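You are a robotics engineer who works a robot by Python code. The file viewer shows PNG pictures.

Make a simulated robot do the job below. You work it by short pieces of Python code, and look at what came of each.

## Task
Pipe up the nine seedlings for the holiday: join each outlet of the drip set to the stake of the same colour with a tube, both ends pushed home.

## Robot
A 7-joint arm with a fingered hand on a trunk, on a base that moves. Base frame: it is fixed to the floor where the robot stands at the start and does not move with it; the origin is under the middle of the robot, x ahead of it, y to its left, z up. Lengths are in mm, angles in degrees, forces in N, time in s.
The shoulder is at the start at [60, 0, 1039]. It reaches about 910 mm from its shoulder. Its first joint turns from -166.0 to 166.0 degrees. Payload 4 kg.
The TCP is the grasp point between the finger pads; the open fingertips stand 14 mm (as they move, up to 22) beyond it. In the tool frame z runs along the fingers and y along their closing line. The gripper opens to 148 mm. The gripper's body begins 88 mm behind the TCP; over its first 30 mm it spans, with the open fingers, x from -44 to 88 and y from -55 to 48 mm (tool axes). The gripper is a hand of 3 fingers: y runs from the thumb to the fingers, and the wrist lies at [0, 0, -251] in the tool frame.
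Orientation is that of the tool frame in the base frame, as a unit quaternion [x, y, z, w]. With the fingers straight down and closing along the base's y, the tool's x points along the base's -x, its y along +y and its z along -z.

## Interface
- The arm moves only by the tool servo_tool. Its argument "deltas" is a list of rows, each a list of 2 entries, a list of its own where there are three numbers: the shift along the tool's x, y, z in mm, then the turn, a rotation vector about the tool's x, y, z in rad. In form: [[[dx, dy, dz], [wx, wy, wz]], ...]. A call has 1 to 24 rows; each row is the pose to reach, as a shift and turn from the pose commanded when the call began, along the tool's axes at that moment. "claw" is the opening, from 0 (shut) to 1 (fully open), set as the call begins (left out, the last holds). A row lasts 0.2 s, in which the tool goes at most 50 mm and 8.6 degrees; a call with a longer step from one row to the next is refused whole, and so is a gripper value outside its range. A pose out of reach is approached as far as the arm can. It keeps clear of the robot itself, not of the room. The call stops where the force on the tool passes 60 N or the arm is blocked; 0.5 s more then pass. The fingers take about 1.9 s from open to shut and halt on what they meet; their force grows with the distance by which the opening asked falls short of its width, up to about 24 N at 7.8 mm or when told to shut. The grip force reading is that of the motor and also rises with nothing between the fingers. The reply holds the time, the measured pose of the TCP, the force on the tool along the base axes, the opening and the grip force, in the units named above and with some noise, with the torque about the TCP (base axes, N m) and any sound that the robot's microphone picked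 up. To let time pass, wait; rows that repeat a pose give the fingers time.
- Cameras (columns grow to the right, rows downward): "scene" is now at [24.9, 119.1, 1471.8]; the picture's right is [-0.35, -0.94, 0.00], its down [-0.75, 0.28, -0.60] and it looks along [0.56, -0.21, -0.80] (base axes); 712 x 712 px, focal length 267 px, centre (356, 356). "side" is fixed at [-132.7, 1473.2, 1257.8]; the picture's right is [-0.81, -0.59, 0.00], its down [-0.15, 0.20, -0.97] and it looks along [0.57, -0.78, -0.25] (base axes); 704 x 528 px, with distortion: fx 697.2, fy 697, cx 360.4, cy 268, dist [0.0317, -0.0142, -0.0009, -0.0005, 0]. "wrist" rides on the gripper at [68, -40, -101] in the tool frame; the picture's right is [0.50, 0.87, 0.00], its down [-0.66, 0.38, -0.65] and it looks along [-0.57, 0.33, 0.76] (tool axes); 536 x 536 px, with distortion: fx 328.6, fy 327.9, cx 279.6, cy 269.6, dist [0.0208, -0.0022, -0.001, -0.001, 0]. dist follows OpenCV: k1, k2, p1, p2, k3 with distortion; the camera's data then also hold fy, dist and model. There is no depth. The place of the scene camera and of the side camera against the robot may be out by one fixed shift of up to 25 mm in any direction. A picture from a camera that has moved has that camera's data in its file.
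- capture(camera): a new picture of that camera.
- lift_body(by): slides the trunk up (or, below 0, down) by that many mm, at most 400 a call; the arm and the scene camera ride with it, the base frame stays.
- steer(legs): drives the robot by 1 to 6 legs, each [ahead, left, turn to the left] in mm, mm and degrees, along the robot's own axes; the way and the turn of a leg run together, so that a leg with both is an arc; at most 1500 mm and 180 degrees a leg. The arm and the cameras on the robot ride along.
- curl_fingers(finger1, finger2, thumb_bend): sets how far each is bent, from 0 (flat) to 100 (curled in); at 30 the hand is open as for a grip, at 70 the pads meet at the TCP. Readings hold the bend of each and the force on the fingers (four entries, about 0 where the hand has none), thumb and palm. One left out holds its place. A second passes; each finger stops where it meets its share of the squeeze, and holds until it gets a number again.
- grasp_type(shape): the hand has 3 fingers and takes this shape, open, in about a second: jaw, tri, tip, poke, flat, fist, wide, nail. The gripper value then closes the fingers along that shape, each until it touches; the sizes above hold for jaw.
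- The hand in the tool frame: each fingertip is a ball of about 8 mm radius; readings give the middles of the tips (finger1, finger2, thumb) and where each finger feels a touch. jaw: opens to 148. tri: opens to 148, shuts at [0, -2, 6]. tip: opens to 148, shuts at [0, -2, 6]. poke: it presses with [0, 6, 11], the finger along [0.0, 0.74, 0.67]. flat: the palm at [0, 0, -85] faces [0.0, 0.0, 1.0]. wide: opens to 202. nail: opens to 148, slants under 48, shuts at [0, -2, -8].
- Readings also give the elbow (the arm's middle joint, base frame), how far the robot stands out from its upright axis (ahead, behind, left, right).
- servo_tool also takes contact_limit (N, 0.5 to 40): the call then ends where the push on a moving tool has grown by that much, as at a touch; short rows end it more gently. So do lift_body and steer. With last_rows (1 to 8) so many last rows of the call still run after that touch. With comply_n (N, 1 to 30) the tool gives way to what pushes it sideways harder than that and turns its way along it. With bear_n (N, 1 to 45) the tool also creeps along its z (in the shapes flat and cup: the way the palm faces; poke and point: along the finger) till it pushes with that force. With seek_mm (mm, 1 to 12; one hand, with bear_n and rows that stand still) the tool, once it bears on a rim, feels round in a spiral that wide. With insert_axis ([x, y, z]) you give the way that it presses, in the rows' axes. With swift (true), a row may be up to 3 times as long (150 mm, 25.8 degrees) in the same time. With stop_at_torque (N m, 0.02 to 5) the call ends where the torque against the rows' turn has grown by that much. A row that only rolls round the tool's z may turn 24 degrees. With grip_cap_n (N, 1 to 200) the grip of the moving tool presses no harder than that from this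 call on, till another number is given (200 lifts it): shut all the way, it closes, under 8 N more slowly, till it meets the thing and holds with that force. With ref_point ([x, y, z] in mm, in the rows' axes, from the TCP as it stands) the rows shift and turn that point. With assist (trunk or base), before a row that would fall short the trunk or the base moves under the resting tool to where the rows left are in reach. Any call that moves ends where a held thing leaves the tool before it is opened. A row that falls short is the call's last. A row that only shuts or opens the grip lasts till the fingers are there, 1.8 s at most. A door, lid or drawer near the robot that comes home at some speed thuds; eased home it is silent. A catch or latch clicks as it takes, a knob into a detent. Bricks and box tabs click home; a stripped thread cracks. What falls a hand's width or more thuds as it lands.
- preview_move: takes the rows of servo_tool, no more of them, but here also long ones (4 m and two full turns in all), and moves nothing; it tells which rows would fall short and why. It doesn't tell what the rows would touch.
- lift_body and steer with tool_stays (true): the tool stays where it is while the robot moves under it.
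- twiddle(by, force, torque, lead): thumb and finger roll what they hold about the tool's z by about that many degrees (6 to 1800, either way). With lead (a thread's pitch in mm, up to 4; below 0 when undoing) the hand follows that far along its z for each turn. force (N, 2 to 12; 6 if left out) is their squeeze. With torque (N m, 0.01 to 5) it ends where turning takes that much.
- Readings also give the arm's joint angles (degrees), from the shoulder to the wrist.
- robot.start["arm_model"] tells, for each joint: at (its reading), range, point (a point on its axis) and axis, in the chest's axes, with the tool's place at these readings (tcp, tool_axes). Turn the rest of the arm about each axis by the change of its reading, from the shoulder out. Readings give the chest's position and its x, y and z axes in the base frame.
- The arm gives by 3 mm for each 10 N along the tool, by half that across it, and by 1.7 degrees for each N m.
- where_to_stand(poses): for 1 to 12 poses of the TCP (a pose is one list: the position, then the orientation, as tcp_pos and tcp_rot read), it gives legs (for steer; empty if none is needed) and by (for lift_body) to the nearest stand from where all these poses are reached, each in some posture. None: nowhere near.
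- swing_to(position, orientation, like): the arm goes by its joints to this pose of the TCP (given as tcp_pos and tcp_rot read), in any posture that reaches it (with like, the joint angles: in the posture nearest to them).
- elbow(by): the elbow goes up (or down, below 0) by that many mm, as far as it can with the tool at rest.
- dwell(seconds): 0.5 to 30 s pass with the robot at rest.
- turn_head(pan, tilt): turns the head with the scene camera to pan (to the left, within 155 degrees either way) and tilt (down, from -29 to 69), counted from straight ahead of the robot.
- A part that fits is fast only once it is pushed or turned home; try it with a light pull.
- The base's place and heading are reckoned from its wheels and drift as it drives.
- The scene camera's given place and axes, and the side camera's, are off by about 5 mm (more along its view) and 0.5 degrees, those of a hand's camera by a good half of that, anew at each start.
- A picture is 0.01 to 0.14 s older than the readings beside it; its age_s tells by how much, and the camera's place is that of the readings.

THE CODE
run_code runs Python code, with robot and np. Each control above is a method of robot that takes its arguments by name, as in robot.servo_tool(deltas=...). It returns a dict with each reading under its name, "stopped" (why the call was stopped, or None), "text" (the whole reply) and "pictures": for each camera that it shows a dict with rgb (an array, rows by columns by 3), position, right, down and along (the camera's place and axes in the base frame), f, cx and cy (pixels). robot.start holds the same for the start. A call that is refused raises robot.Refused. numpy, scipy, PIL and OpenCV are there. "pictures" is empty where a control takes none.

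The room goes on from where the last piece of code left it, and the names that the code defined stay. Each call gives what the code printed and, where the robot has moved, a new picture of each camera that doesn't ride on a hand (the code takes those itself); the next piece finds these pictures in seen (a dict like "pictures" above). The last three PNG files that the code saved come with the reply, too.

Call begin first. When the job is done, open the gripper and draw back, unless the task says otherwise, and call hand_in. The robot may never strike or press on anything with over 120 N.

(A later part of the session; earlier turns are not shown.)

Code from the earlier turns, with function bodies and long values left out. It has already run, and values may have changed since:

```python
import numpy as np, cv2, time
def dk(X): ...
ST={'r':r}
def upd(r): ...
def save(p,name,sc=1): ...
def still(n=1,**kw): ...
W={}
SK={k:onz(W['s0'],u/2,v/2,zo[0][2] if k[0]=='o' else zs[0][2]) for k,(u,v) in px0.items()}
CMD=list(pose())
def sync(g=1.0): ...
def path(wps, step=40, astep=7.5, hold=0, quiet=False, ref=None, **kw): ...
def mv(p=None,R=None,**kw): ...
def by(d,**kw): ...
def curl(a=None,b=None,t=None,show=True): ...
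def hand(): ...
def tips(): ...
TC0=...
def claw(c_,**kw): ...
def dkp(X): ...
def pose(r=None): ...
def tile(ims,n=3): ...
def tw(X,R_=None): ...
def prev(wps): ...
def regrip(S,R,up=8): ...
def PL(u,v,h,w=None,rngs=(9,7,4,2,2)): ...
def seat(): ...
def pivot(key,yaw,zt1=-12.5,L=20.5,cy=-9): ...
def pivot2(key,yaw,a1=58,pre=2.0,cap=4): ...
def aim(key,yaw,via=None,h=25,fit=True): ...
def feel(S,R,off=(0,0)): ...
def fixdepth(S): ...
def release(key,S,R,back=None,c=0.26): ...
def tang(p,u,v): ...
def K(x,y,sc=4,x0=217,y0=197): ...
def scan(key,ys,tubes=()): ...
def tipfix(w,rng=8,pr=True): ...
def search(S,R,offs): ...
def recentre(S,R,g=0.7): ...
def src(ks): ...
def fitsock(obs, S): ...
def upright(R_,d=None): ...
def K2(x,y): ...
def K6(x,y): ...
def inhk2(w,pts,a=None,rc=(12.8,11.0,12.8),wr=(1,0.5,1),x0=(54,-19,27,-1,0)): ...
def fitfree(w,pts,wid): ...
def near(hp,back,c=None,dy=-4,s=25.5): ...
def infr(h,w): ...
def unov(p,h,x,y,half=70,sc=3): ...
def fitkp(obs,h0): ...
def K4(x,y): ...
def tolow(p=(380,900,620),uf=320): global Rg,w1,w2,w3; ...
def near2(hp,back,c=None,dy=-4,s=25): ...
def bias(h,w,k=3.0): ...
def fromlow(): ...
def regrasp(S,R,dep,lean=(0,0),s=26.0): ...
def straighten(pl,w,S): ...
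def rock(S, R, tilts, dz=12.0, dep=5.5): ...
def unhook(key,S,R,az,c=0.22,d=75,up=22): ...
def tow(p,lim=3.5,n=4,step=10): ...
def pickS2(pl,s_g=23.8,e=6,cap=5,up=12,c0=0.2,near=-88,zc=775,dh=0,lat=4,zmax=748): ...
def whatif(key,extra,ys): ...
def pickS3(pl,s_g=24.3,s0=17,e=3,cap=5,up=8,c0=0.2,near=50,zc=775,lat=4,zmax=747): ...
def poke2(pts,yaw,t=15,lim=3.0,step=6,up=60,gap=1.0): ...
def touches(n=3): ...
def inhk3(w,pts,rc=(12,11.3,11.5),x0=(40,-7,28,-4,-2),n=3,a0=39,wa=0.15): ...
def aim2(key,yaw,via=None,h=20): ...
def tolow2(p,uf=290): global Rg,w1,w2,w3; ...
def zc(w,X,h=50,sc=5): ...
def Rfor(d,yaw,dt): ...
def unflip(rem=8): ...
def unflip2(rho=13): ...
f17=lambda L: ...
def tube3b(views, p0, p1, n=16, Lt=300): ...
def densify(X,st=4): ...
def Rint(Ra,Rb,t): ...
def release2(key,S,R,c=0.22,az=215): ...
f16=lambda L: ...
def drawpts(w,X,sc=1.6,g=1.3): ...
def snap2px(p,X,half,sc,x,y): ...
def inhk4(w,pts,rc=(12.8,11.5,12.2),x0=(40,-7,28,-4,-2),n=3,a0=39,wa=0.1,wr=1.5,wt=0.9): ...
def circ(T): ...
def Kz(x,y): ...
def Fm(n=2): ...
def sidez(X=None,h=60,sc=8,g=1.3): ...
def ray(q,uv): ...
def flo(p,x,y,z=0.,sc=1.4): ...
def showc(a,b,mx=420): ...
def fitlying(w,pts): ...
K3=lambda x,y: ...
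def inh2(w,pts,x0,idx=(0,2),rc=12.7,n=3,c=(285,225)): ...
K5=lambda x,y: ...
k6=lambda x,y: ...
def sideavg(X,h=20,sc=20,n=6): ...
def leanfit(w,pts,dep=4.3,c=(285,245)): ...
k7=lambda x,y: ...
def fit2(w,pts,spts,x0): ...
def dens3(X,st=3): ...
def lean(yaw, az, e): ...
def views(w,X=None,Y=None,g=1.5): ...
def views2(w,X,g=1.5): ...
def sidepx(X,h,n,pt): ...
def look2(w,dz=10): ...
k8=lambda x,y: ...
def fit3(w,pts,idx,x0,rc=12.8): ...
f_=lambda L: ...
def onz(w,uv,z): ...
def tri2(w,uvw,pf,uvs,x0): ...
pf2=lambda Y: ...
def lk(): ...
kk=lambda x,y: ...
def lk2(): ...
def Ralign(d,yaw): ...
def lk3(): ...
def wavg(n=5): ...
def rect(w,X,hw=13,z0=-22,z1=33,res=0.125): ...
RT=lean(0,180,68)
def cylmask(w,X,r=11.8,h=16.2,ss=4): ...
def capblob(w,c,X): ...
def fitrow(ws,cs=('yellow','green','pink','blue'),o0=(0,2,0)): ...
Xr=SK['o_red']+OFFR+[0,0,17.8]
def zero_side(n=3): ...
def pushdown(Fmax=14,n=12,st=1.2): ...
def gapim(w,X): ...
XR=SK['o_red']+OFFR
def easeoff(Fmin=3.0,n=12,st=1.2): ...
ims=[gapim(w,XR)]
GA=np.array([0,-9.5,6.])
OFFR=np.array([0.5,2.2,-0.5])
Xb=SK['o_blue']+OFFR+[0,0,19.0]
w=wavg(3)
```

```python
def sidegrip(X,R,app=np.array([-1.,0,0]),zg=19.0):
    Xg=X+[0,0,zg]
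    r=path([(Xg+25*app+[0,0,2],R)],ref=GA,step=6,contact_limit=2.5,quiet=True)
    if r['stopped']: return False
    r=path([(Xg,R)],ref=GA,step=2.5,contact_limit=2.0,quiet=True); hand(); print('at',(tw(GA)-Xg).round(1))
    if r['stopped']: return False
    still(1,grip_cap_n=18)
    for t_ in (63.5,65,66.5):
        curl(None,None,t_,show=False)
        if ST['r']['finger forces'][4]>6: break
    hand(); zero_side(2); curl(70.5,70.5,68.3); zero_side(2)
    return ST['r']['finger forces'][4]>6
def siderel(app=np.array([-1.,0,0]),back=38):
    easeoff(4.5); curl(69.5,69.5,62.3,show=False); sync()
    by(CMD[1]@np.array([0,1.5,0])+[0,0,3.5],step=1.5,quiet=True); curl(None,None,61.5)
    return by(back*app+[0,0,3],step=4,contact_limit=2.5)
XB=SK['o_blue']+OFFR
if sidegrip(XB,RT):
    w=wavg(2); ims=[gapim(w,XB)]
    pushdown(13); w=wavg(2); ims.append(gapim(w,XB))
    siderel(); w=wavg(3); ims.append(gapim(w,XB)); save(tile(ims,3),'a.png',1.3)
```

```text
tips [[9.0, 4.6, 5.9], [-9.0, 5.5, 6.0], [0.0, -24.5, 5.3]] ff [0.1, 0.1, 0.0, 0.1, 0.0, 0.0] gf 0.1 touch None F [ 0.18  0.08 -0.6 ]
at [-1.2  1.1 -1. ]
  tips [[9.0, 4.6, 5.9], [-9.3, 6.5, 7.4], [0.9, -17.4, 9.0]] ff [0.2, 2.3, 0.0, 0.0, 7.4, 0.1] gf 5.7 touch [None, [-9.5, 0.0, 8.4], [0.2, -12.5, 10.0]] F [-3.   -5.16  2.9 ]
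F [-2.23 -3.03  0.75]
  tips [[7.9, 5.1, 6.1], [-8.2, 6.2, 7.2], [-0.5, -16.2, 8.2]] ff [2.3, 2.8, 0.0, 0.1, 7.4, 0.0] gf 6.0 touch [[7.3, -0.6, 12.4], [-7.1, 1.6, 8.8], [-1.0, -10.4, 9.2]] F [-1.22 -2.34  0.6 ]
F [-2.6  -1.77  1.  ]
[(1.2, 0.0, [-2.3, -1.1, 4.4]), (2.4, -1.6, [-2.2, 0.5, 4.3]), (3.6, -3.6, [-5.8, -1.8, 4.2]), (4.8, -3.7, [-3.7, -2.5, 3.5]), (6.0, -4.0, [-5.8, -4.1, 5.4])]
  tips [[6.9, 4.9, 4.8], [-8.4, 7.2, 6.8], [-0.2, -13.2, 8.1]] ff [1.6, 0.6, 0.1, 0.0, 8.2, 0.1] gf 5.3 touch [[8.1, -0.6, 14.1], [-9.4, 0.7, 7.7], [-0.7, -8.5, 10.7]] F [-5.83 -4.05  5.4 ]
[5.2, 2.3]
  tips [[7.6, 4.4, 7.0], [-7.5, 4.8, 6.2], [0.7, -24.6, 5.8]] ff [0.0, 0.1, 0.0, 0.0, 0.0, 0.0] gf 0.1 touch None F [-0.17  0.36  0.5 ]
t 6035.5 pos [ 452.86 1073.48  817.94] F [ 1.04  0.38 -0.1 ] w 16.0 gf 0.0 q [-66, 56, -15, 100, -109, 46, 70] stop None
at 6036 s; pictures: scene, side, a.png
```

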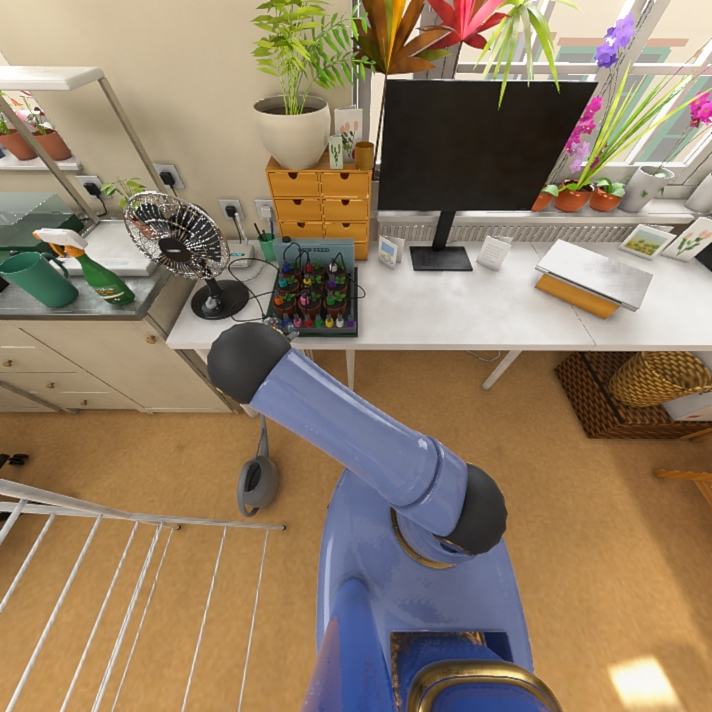

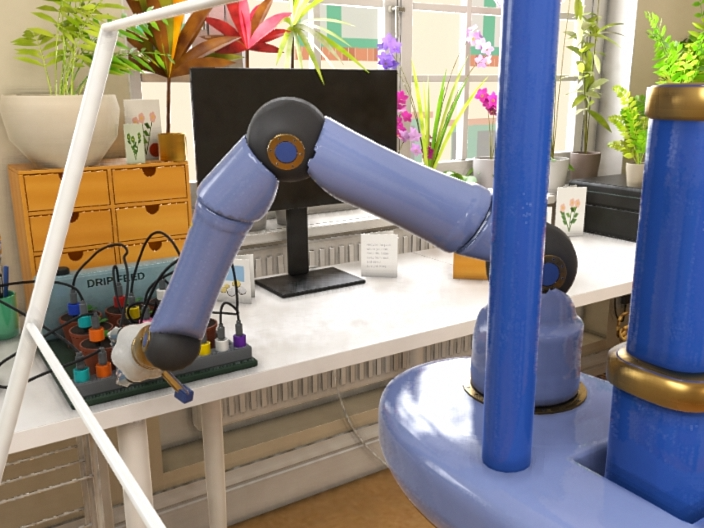

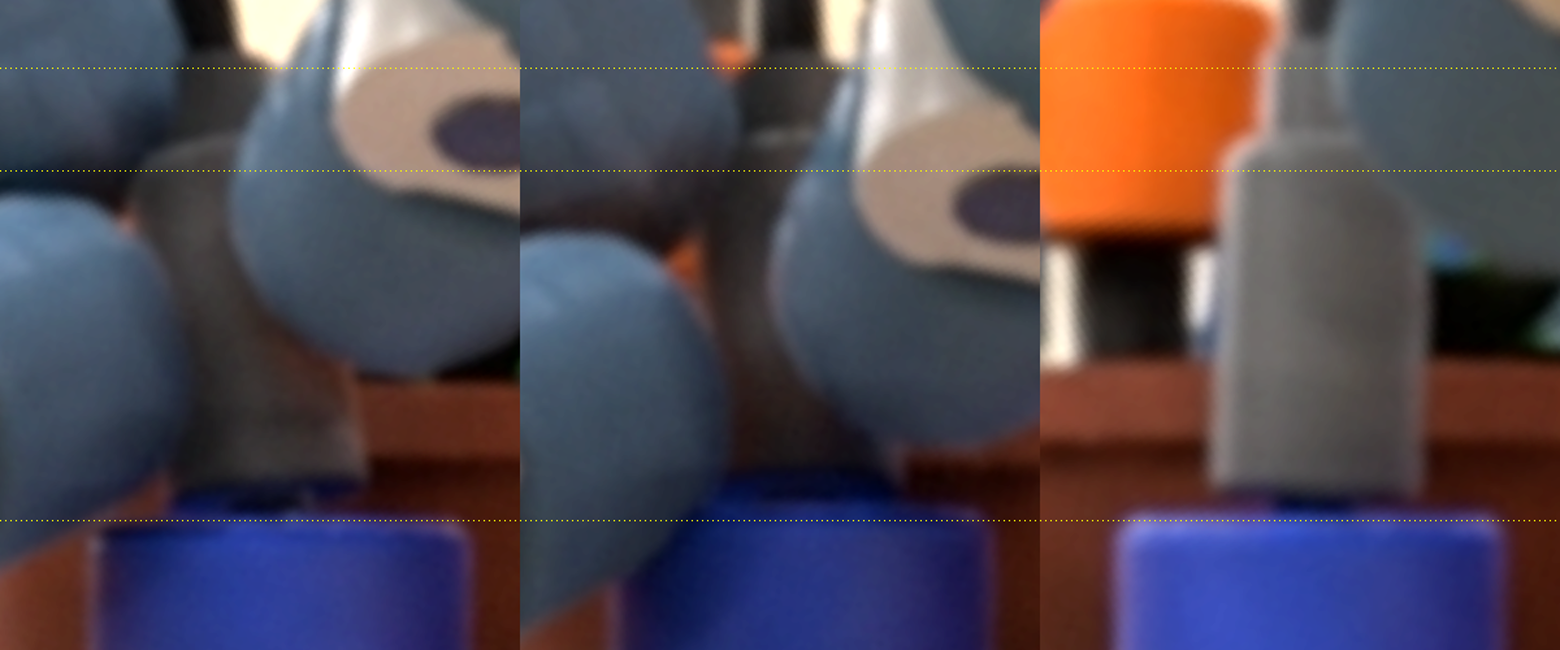

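```python
def zero_v(n=2):
    for i in range(n):
        F=Fm(2); Ft=CMD[1].T@F
        if abs(Ft[1])<1.0: break
        by(CMD[1]@np.array([0,0.3*Ft[1],0]),step=1,quiet=True)
    print('F',F)
def sidegrip(X,R,app=np.array([-1.,0,0]),zg=19.0):
    Xg=X+[0,0,zg]
    r=path([(Xg+25*app+[0,0,2],R)],ref=GA,step=6,contact_limit=2.5,quiet=True)
    if r['stopped']: return False
    r=path([(Xg,R)],ref=GA,step=2.5,contact_limit=2.5,quiet=True); hand(); print('at',(tw(GA)-Xg).round(1))
    if r['stopped']: return False
    still(1,grip_cap_n=18)
    for t_ in (63.5,65,66.3):
        curl(None,None,t_,show=False)
        if ST['r']['finger forces'][4]>4: break
    hand(); zero_v(2); curl(70.5,70.5,68.0); zero_v(2); hand()
    return ST['r']['finger forces'][4]>6
GA=np.array([0,-8.7,6.]); OFFR=np.array([3.5,2.0,-0.5]); XB=SK['o_blue']+OFFR
if sidegrip(XB,RT):
    w=wavg(2); ims=[gapim(w,XB)]
    pushdown(13); w=wavg(2); ims.append(gapim(w,XB))
    siderel(); w=wavg(3); ims.append(gapim(w,XB)); save(tile(ims,3),'a.png',1.3)
```

```text
tips [[7.6, 4.4, 7.0], [-7.5, 4.8, 6.2], [0.7, -24.6, 5.8]] ff [0.1, 0.0, 0.0, 0.0, 0.4, 0.0] gf 0.0 touch None F [-0.9   1.68  1.4 ]
at [ 1.3 -0.6 -1.3]
  tips [[9.6, 5.3, 6.9], [-8.3, 3.2, 4.0], [-0.3, -19.5, 5.2]] ff [2.5, 0.6, 0.0, 0.0, 2.2, 0.0] gf 2.2 touch [[7.1, -0.5, 7.1], [-5.1, -2.6, 3.7], [1.1, -13.7, 5.1]] F [0.69 0.65 0.6 ]
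F [ 0.09 -1.5   0.6 ]
  tips [[8.6, 7.5, 7.0], [-8.4, 3.1, 4.6], [0.4, -17.0, 6.1]] ff [2.7, 2.0, 0.0, 0.0, 6.4, 0.0] gf 5.6 touch [[9.8, -0.5, 5.9], [-7.1, -0.5, 2.9], [0.6, -12.8, 4.9]] F [ 1.   -0.97 -0.8 ]
F [ 1.88 -3.32  0.45]
  tips [[8.8, 8.2, 6.9], [-10.3, 2.8, 7.0], [-0.1, -14.2, 5.9]] ff [4.4, 2.9, 0.0, 0.0, 11.1, 0.0] gf 8.9 touch [[8.9, 2.9, 6.5], [-7.9, 0.2, 1.0], [1.8, -8.7, 3.7]] F [ 2.17 -2.52  0.4 ]
t 6057.2 pos [ 501.01 1070.83  806.84] F [ 3.53 -1.88  0.1 ] w 7.6 gf 4.9 q [-61, 60, -16, 93, -112, 42, 69] stop stopped in row 2: the held thing left the tool; the commanded pose is now the measured one 
[(1.2, 0.2, [1.5, -2.8, 0.9]), (2.4, -0.2, [1.2, -2.4, 5.3]), (3.6, -0.3, [1.3, -3.1, 5.1]), (4.8, 1.1, [2.3, -3.6, 9.1]), (6.0, 0.8, [3.4, -3.8, 8.7]), (7.2, -0.8, [2.4, -2.6, 10.2]), (8.4, -1.7, [3.5, -2.8, 12.9]), (9.6, -6.6, [3.5, -1.9, 0.1])]
  tips [[3.5, 8.0, 5.2], [-9.1, 5.7, 7.1], [-0.4, -14.9, 6.5]] ff [3.9, 0.1, 0.0, 0.0, 5.5, 0.1] gf 4.9 touch [[5.2, 5.7, 5.6], None, [0.7, -8.9, 4.7]] F [ 3.53 -1.88  0.1 ]
[-2.2]
  tips [[6.9, 3.8, 6.8], [-8.3, 5.5, 6.1], [0.0, -25.7, 5.9]] ff [3.7, 0.0, 0.1, 0.1, 0.0, 0.1] gf 2.3 touch [[10.1, -0.8, 6.8], None, None] F [-0.79  3.82  0.8 ]
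OFF [ 2.92 -3.67 -2.41] 0.3617086028710988 head pan, tilt: [0.0, 55.0]
t 6065.2 pos [ 462.26 1072.02  815.44] F [ 0.35 -0.28 -0.1 ] w 15.5 gf 0.0 q [-65, 57, -15, 99, -111, 46, 71] stop off
at 6066 s; pictures: scene, side, a.png
```

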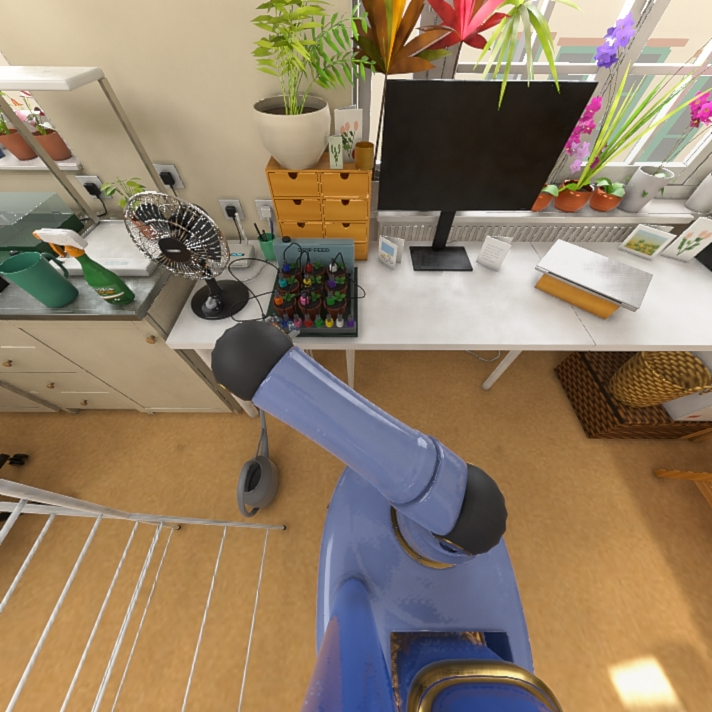

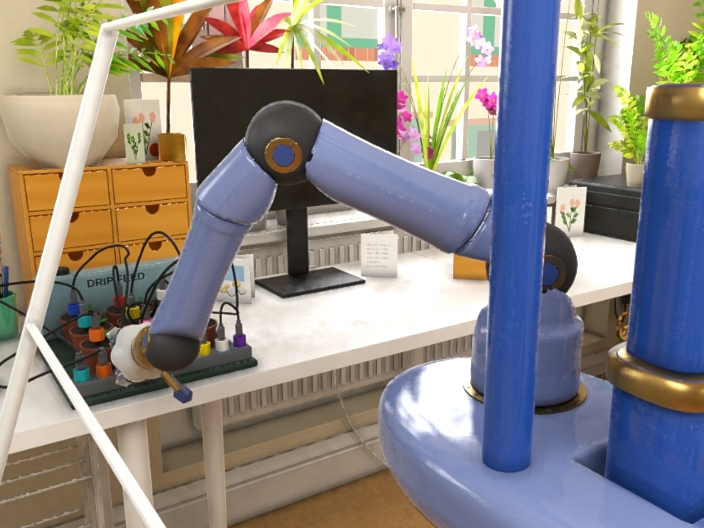

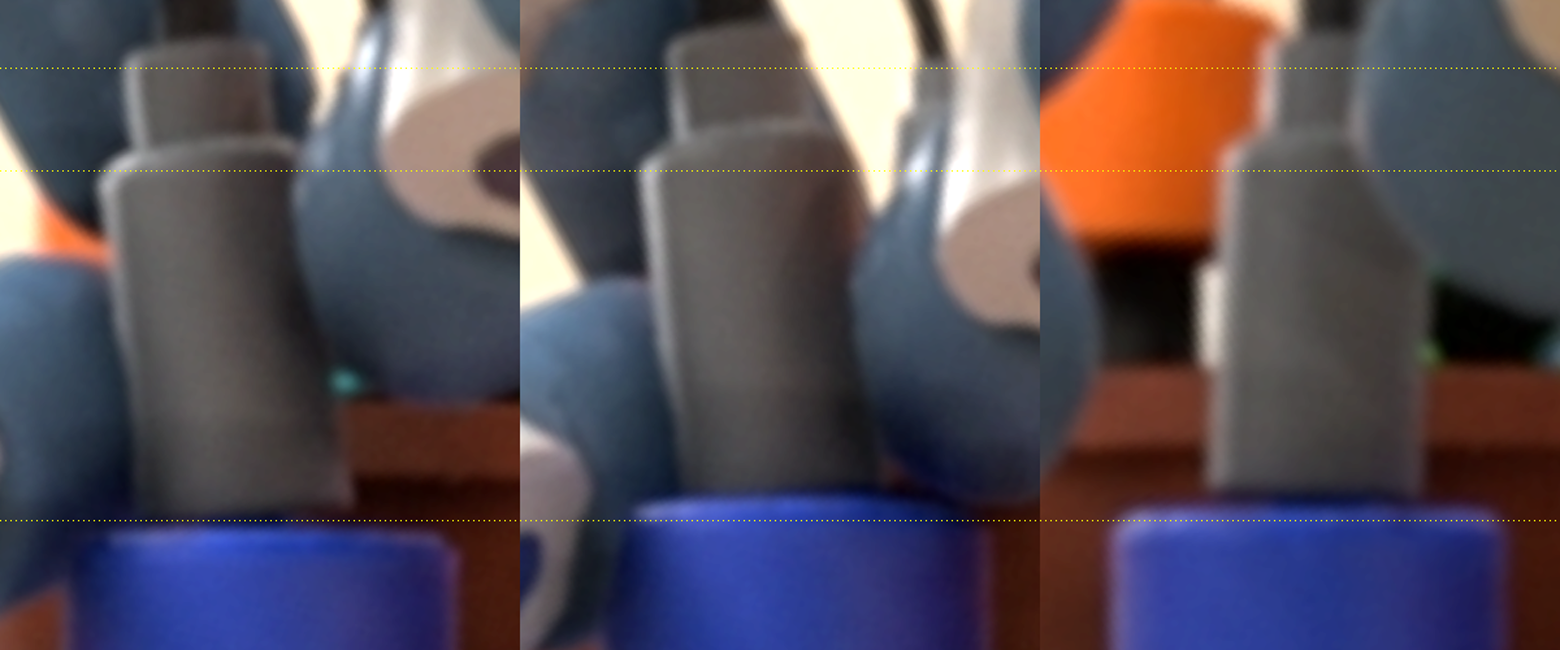

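```python
def thumboff(n=3):
    v=[]
    for i in range(n):
        r=upd(robot.dwell(seconds=0.5)); t=r['touch']
        if t is not None and t[2] is not None: v.append(np.array(t[2])-tips()[2])
    return None if not v else np.mean(v,0)
def sidegrip(X,R,app=np.array([-1.,0,0]),zg=19.0,want=0.5):
    Xg=X+[0,0,zg]
    r=path([(Xg+25*app+[0,0,2],R)],ref=GA,step=6,contact_limit=2.5,quiet=True,hold=2)
    if r['stopped'] not in (None,'off'): return False
    r=path([(Xg,R)],ref=GA,step=2.5,contact_limit=2.5,quiet=True,hold=1); print('at',(tw(GA)-Xg).round(1))
    if r['stopped'] not in (None,'off'): return False
    still(1,grip_cap_n=18)
    for it in range(3):
        for t_ in (63.5,64.5,65.5,66.3):
            curl(None,None,t_,show=False)
            if ST['r']['finger forces'][4]>1.5: break
        d=thumboff(); hand()
        if d is None: return False
        e=2*(d[2]-want); print('thumb off',d.round(1),'move',round(e,1))
        if abs(e)<1.3: break
        curl(None,None,62.3,show=False); by(-app*np.clip(e,-3,3),step=1,quiet=True,hold=1)
    zero_v(2); curl(70.5,70.5,67.8); zero_v(2); hand()
    return ST['r']['finger forces'][4]>5
w=wavg(3); ims=[gapim(w,XB)]
OFFR=np.array([1.5,2.0,-0.5]); XB=SK['o_blue']+OFFR
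ok=sidegrip(XB,RT); w=wavg(2); ims.append(gapim(w,XB)); save(tile(ims,3),'a.png',1.3); print(ok)
```

```text
at [-0.3  0.7  0.3]
  tips [[9.3, 5.0, 5.1], [-8.3, 5.5, 6.1], [0.2, -19.5, 7.8]] ff [0.0, 0.1, 0.1, 0.1, 2.6, 0.1] gf 1.6 touch [None, None, [-0.1, -13.9, 7.5]] F [-2.47 -2.04  2.1 ]
thumb off [-0.   6.9  0.4] move -0.1
F [ 0.14 -0.54  0.05]
  tips [[5.5, 2.4, 6.6], [-6.8, 3.0, 5.5], [-0.8, -19.5, 9.7]] ff [3.3, 3.7, 0.1, 0.0, 6.9, 0.1] gf 7.1 touch [[3.3, 0.0, 8.3], [-4.3, -0.8, 5.6], [-0.8, -13.9, 9.6]] F [-1.14 -2.52  0.7 ]
F [-2.08 -1.69  2.25]
  tips [[5.5, 2.4, 6.6], [-8.1, 3.1, 6.3], [-0.8, -19.5, 9.7]] ff [3.9, 4.4, 0.1, 0.1, 6.0, 0.0] gf 7.1 touch [[2.9, -0.5, 7.8], [-4.7, -1.1, 6.7], [0.1, -14.1, 9.5]] F [-1.11 -1.4   2.  ]
True
at 6079 s; pictures: scene, side, a.png
```

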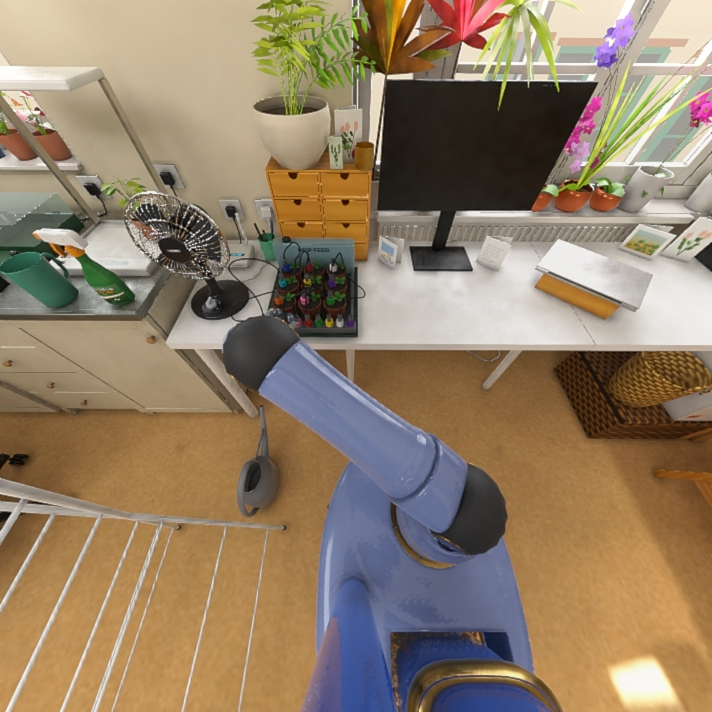

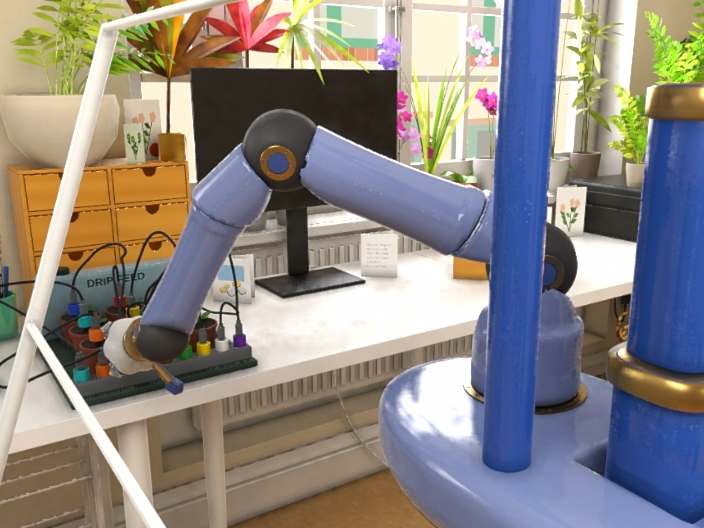

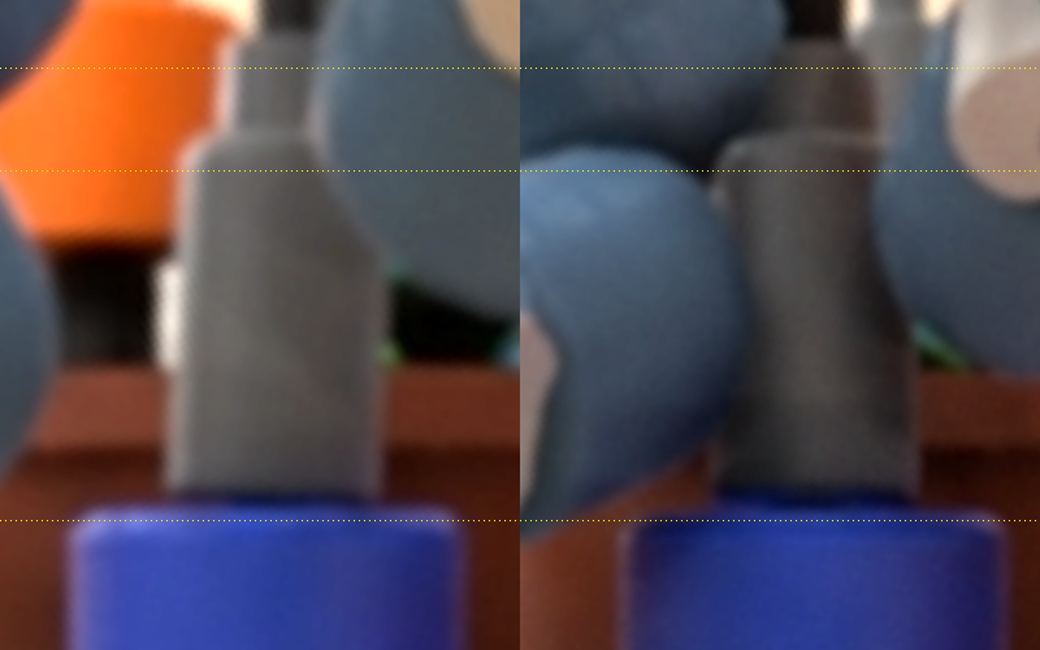

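```python
curl(None,None,69.0); zero_v(2)
pushdown(13.5); w=wavg(2); ims=[gapim(w,XB)]
siderel(); w=wavg(3); ims.append(gapim(w,XB)); ims.append(gapim(w,SK['o_pink']+OFFR)); save(tile(ims,3),'a.png',1.3)
```

```text
tips [[6.7, 5.4, 6.8], [-8.5, 5.9, 6.1], [0.2, -16.5, 7.4]] ff [5.2, 4.4, 0.0, 0.0, 11.6, 0.1] gf 10.8 touch [[4.6, 0.6, 8.6], [-8.4, 0.9, 7.5], [0.2, -11.1, 9.9]] F [-2.4  -2.67  3.4 ]
F [-2.43 -2.24  3.45]
[(1.2, -0.2, [-1.1, -0.8, 4.1]), (2.4, 0.7, [-2.0, 0.2, 6.6]), (3.6, 0.2, [-1.3, -0.1, 9.3]), (4.8, 0.2, [-1.3, 0.3, 11.5]), (6.0, 0.0, [-2.2, 2.3, 12.8]), (7.2, -0.7, [-1.5, 0.9, 13.4]), (8.4, -1.7, [-3.4, 2.5, 16.4])]
  tips [[5.0, 4.3, 6.2], [-9.2, 4.2, 8.1], [0.5, -17.6, 9.0]] ff [7.4, 9.4, 0.0, 0.0, 10.2, 0.0] gf 13.8 touch [[4.0, -1.6, 10.2], [-4.9, -0.4, 9.6], [0.1, -13.2, 10.4]] F [-3.38  2.5  16.4 ]
[11.7, 10.4, 8.1, 6.3, 5.9, 2.9]
  tips [[7.5, 4.9, 5.7], [-8.6, 5.7, 5.2], [0.6, -25.1, 5.3]] ff [0.0, 0.0, 0.1, 0.0, 0.0, 0.0] gf 0.0 touch None F [0.35 1.38 0.5 ]
t 6097.0 pos [ 455.26 1073.06  818.44] F [-0.56  0.95 -0.2 ] w 16.0 gf 0.2 q [-65, 56, -14, 100, -110, 46, 69] stop None
at 6098 s; pictures: scene, side, a.png
```

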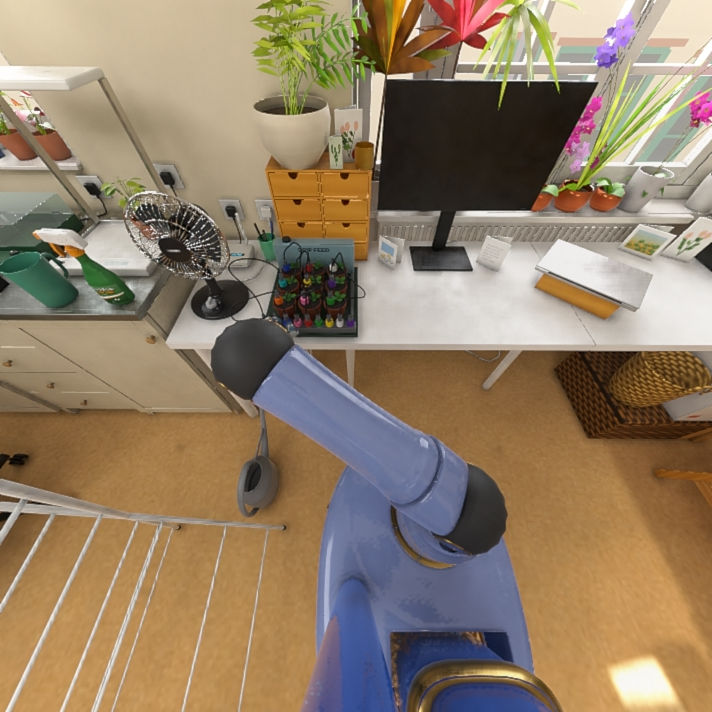

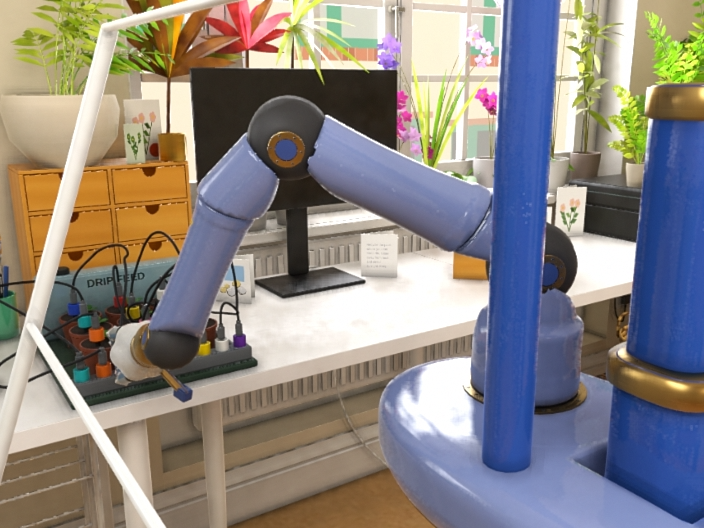

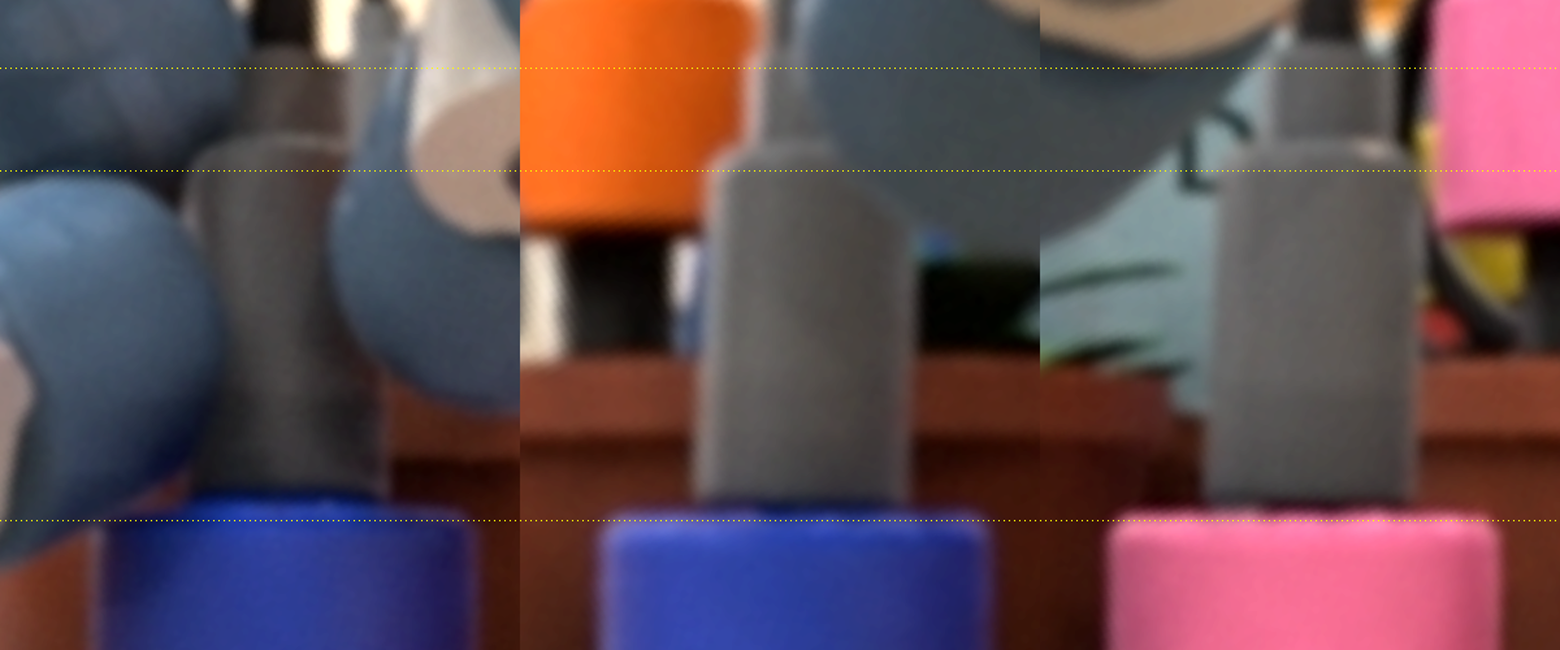

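```python
cz=(RT@TC0['position']); print(cz)
r=by([-50,0,0],step=8,contact_limit=3,quiet=True)
VS=[]
for v_ in (1085,1040,995,950,905,860):
    r=path([(np.array([400,v_,839.3-cz[2]]),RT)],step=10,contact_limit=3,quiet=True,hold=1)
    if r['stopped'] not in (None,'off'): break
    w=wavg(4); VS.append(w); print(w['position'].round(0),end=' ')
OFFS=np.array([1.5,2.0,-0.5])
def stakegrid(VS,cs):
    return tile([rect(w,SK['s_'+c]+OFFS,hw=16,z0=-8,z1=32,res=0.125) for c in cs for w in VS],len(VS))
save(stakegrid(VS,['orange','pink','green']),'a.png'); save(stakegrid(VS,['teal','yellow','purple']),'b.png'); save(stakegrid(VS,['blue','red','white']),'c.png')
```

```text
[-119.27  -39.5   -25.58]
[ 282. 1043.  840.] [281. 998. 840.] [281. 953. 840.] [282. 907. 840.] [281. 863. 841.] [280. 819. 840.]
at 6117 s; pictures: scene, side, a.png, b.png, c.png
```

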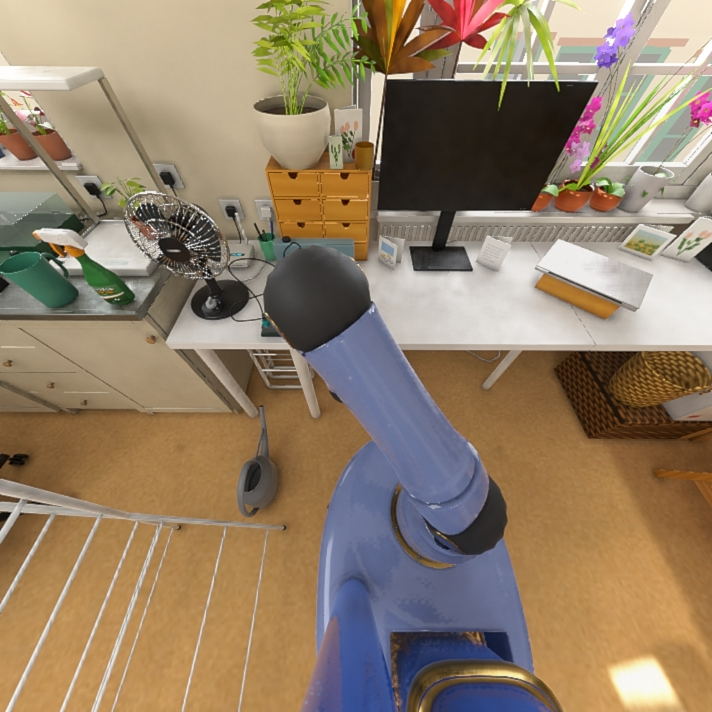

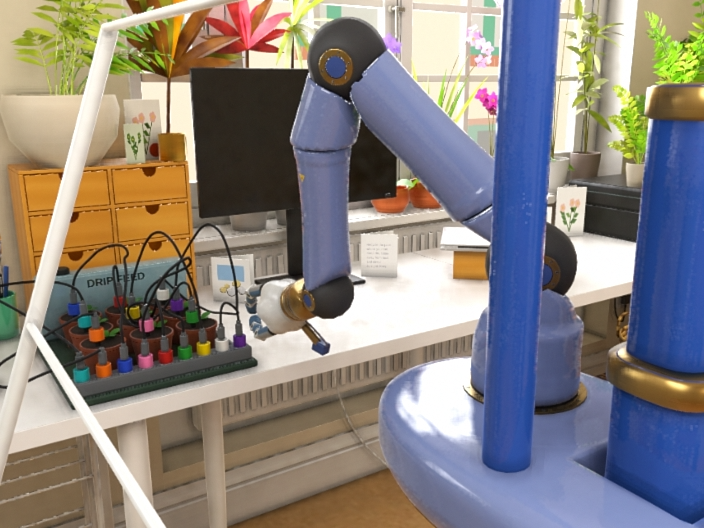

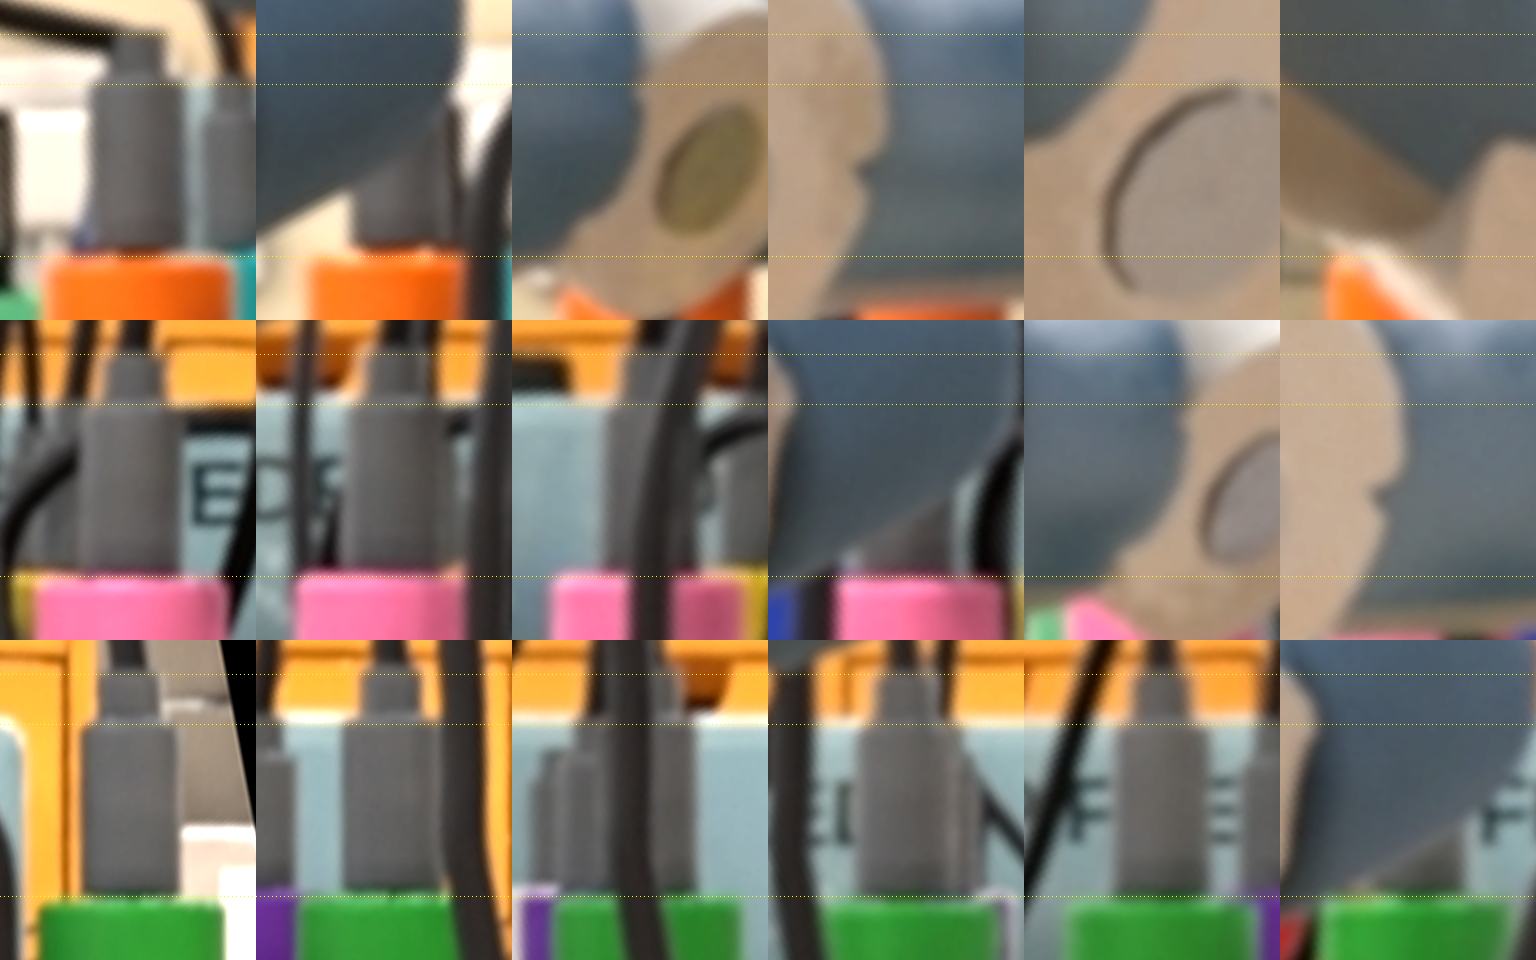

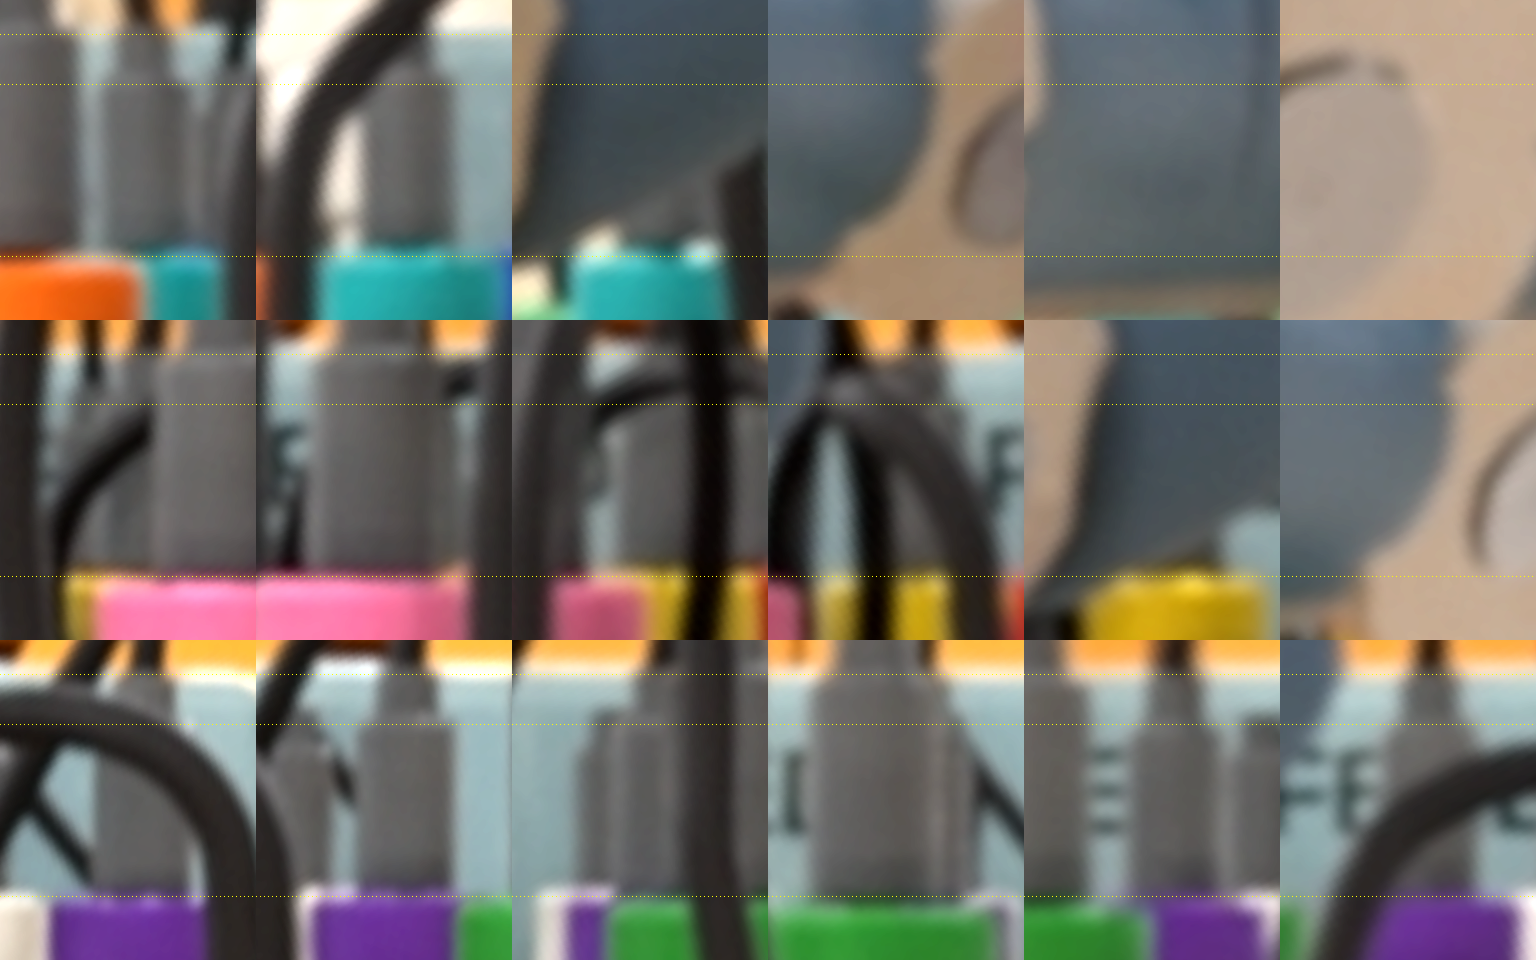

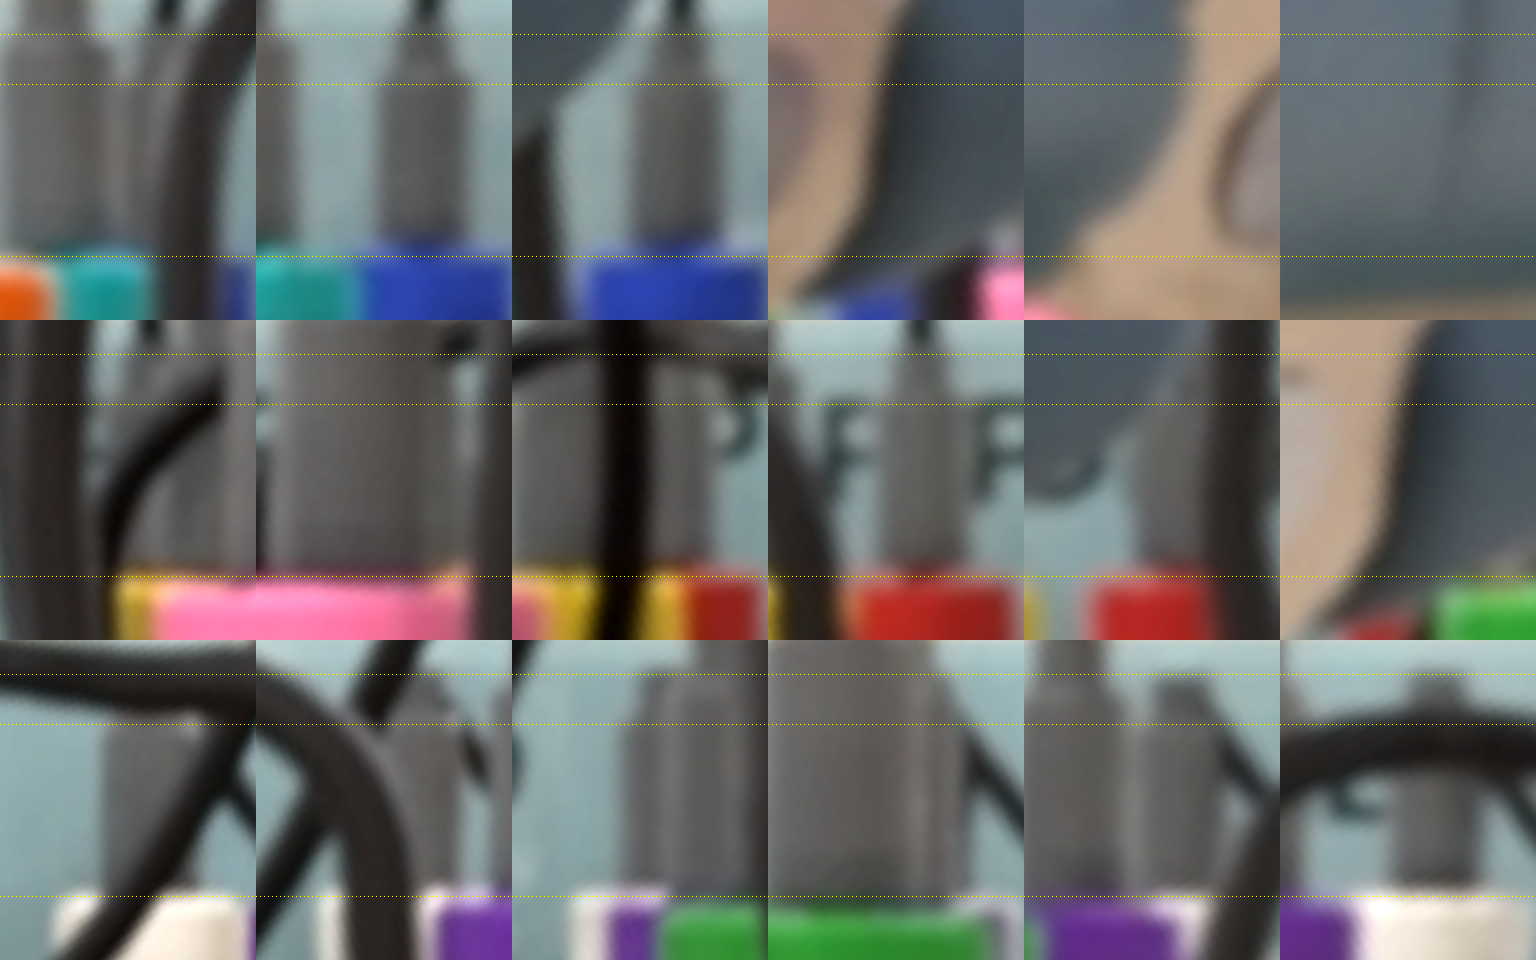

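```python
r=path([(np.array([385,900,866.]),RT)],step=10,contact_limit=3,quiet=True)
claw(0.75); still(7)
VS2=[]
for v_ in (955,970,982,1105):
    r=path([(np.array([392,v_,839.3-cz[2]]),RT)],step=10,contact_limit=3,quiet=True,hold=1)
    if r['stopped'] not in (None,'off'): break
    w=wavg(6); VS2.append(w); print(w['position'].round(0),end=' ')
save(tile([rect(w,SK['s_'+c]+OFFS,hw=16,z0=-8,z1=32,res=0.125) for c in ['yellow','teal','blue'] for w in VS2],len(VS2)),'a.png')
```

```text
[273. 914. 840.] [274. 928. 840.] [273. 940. 840.] [ 272. 1063.  840.]
at 6135 s; pictures: scene, side, a.png
```

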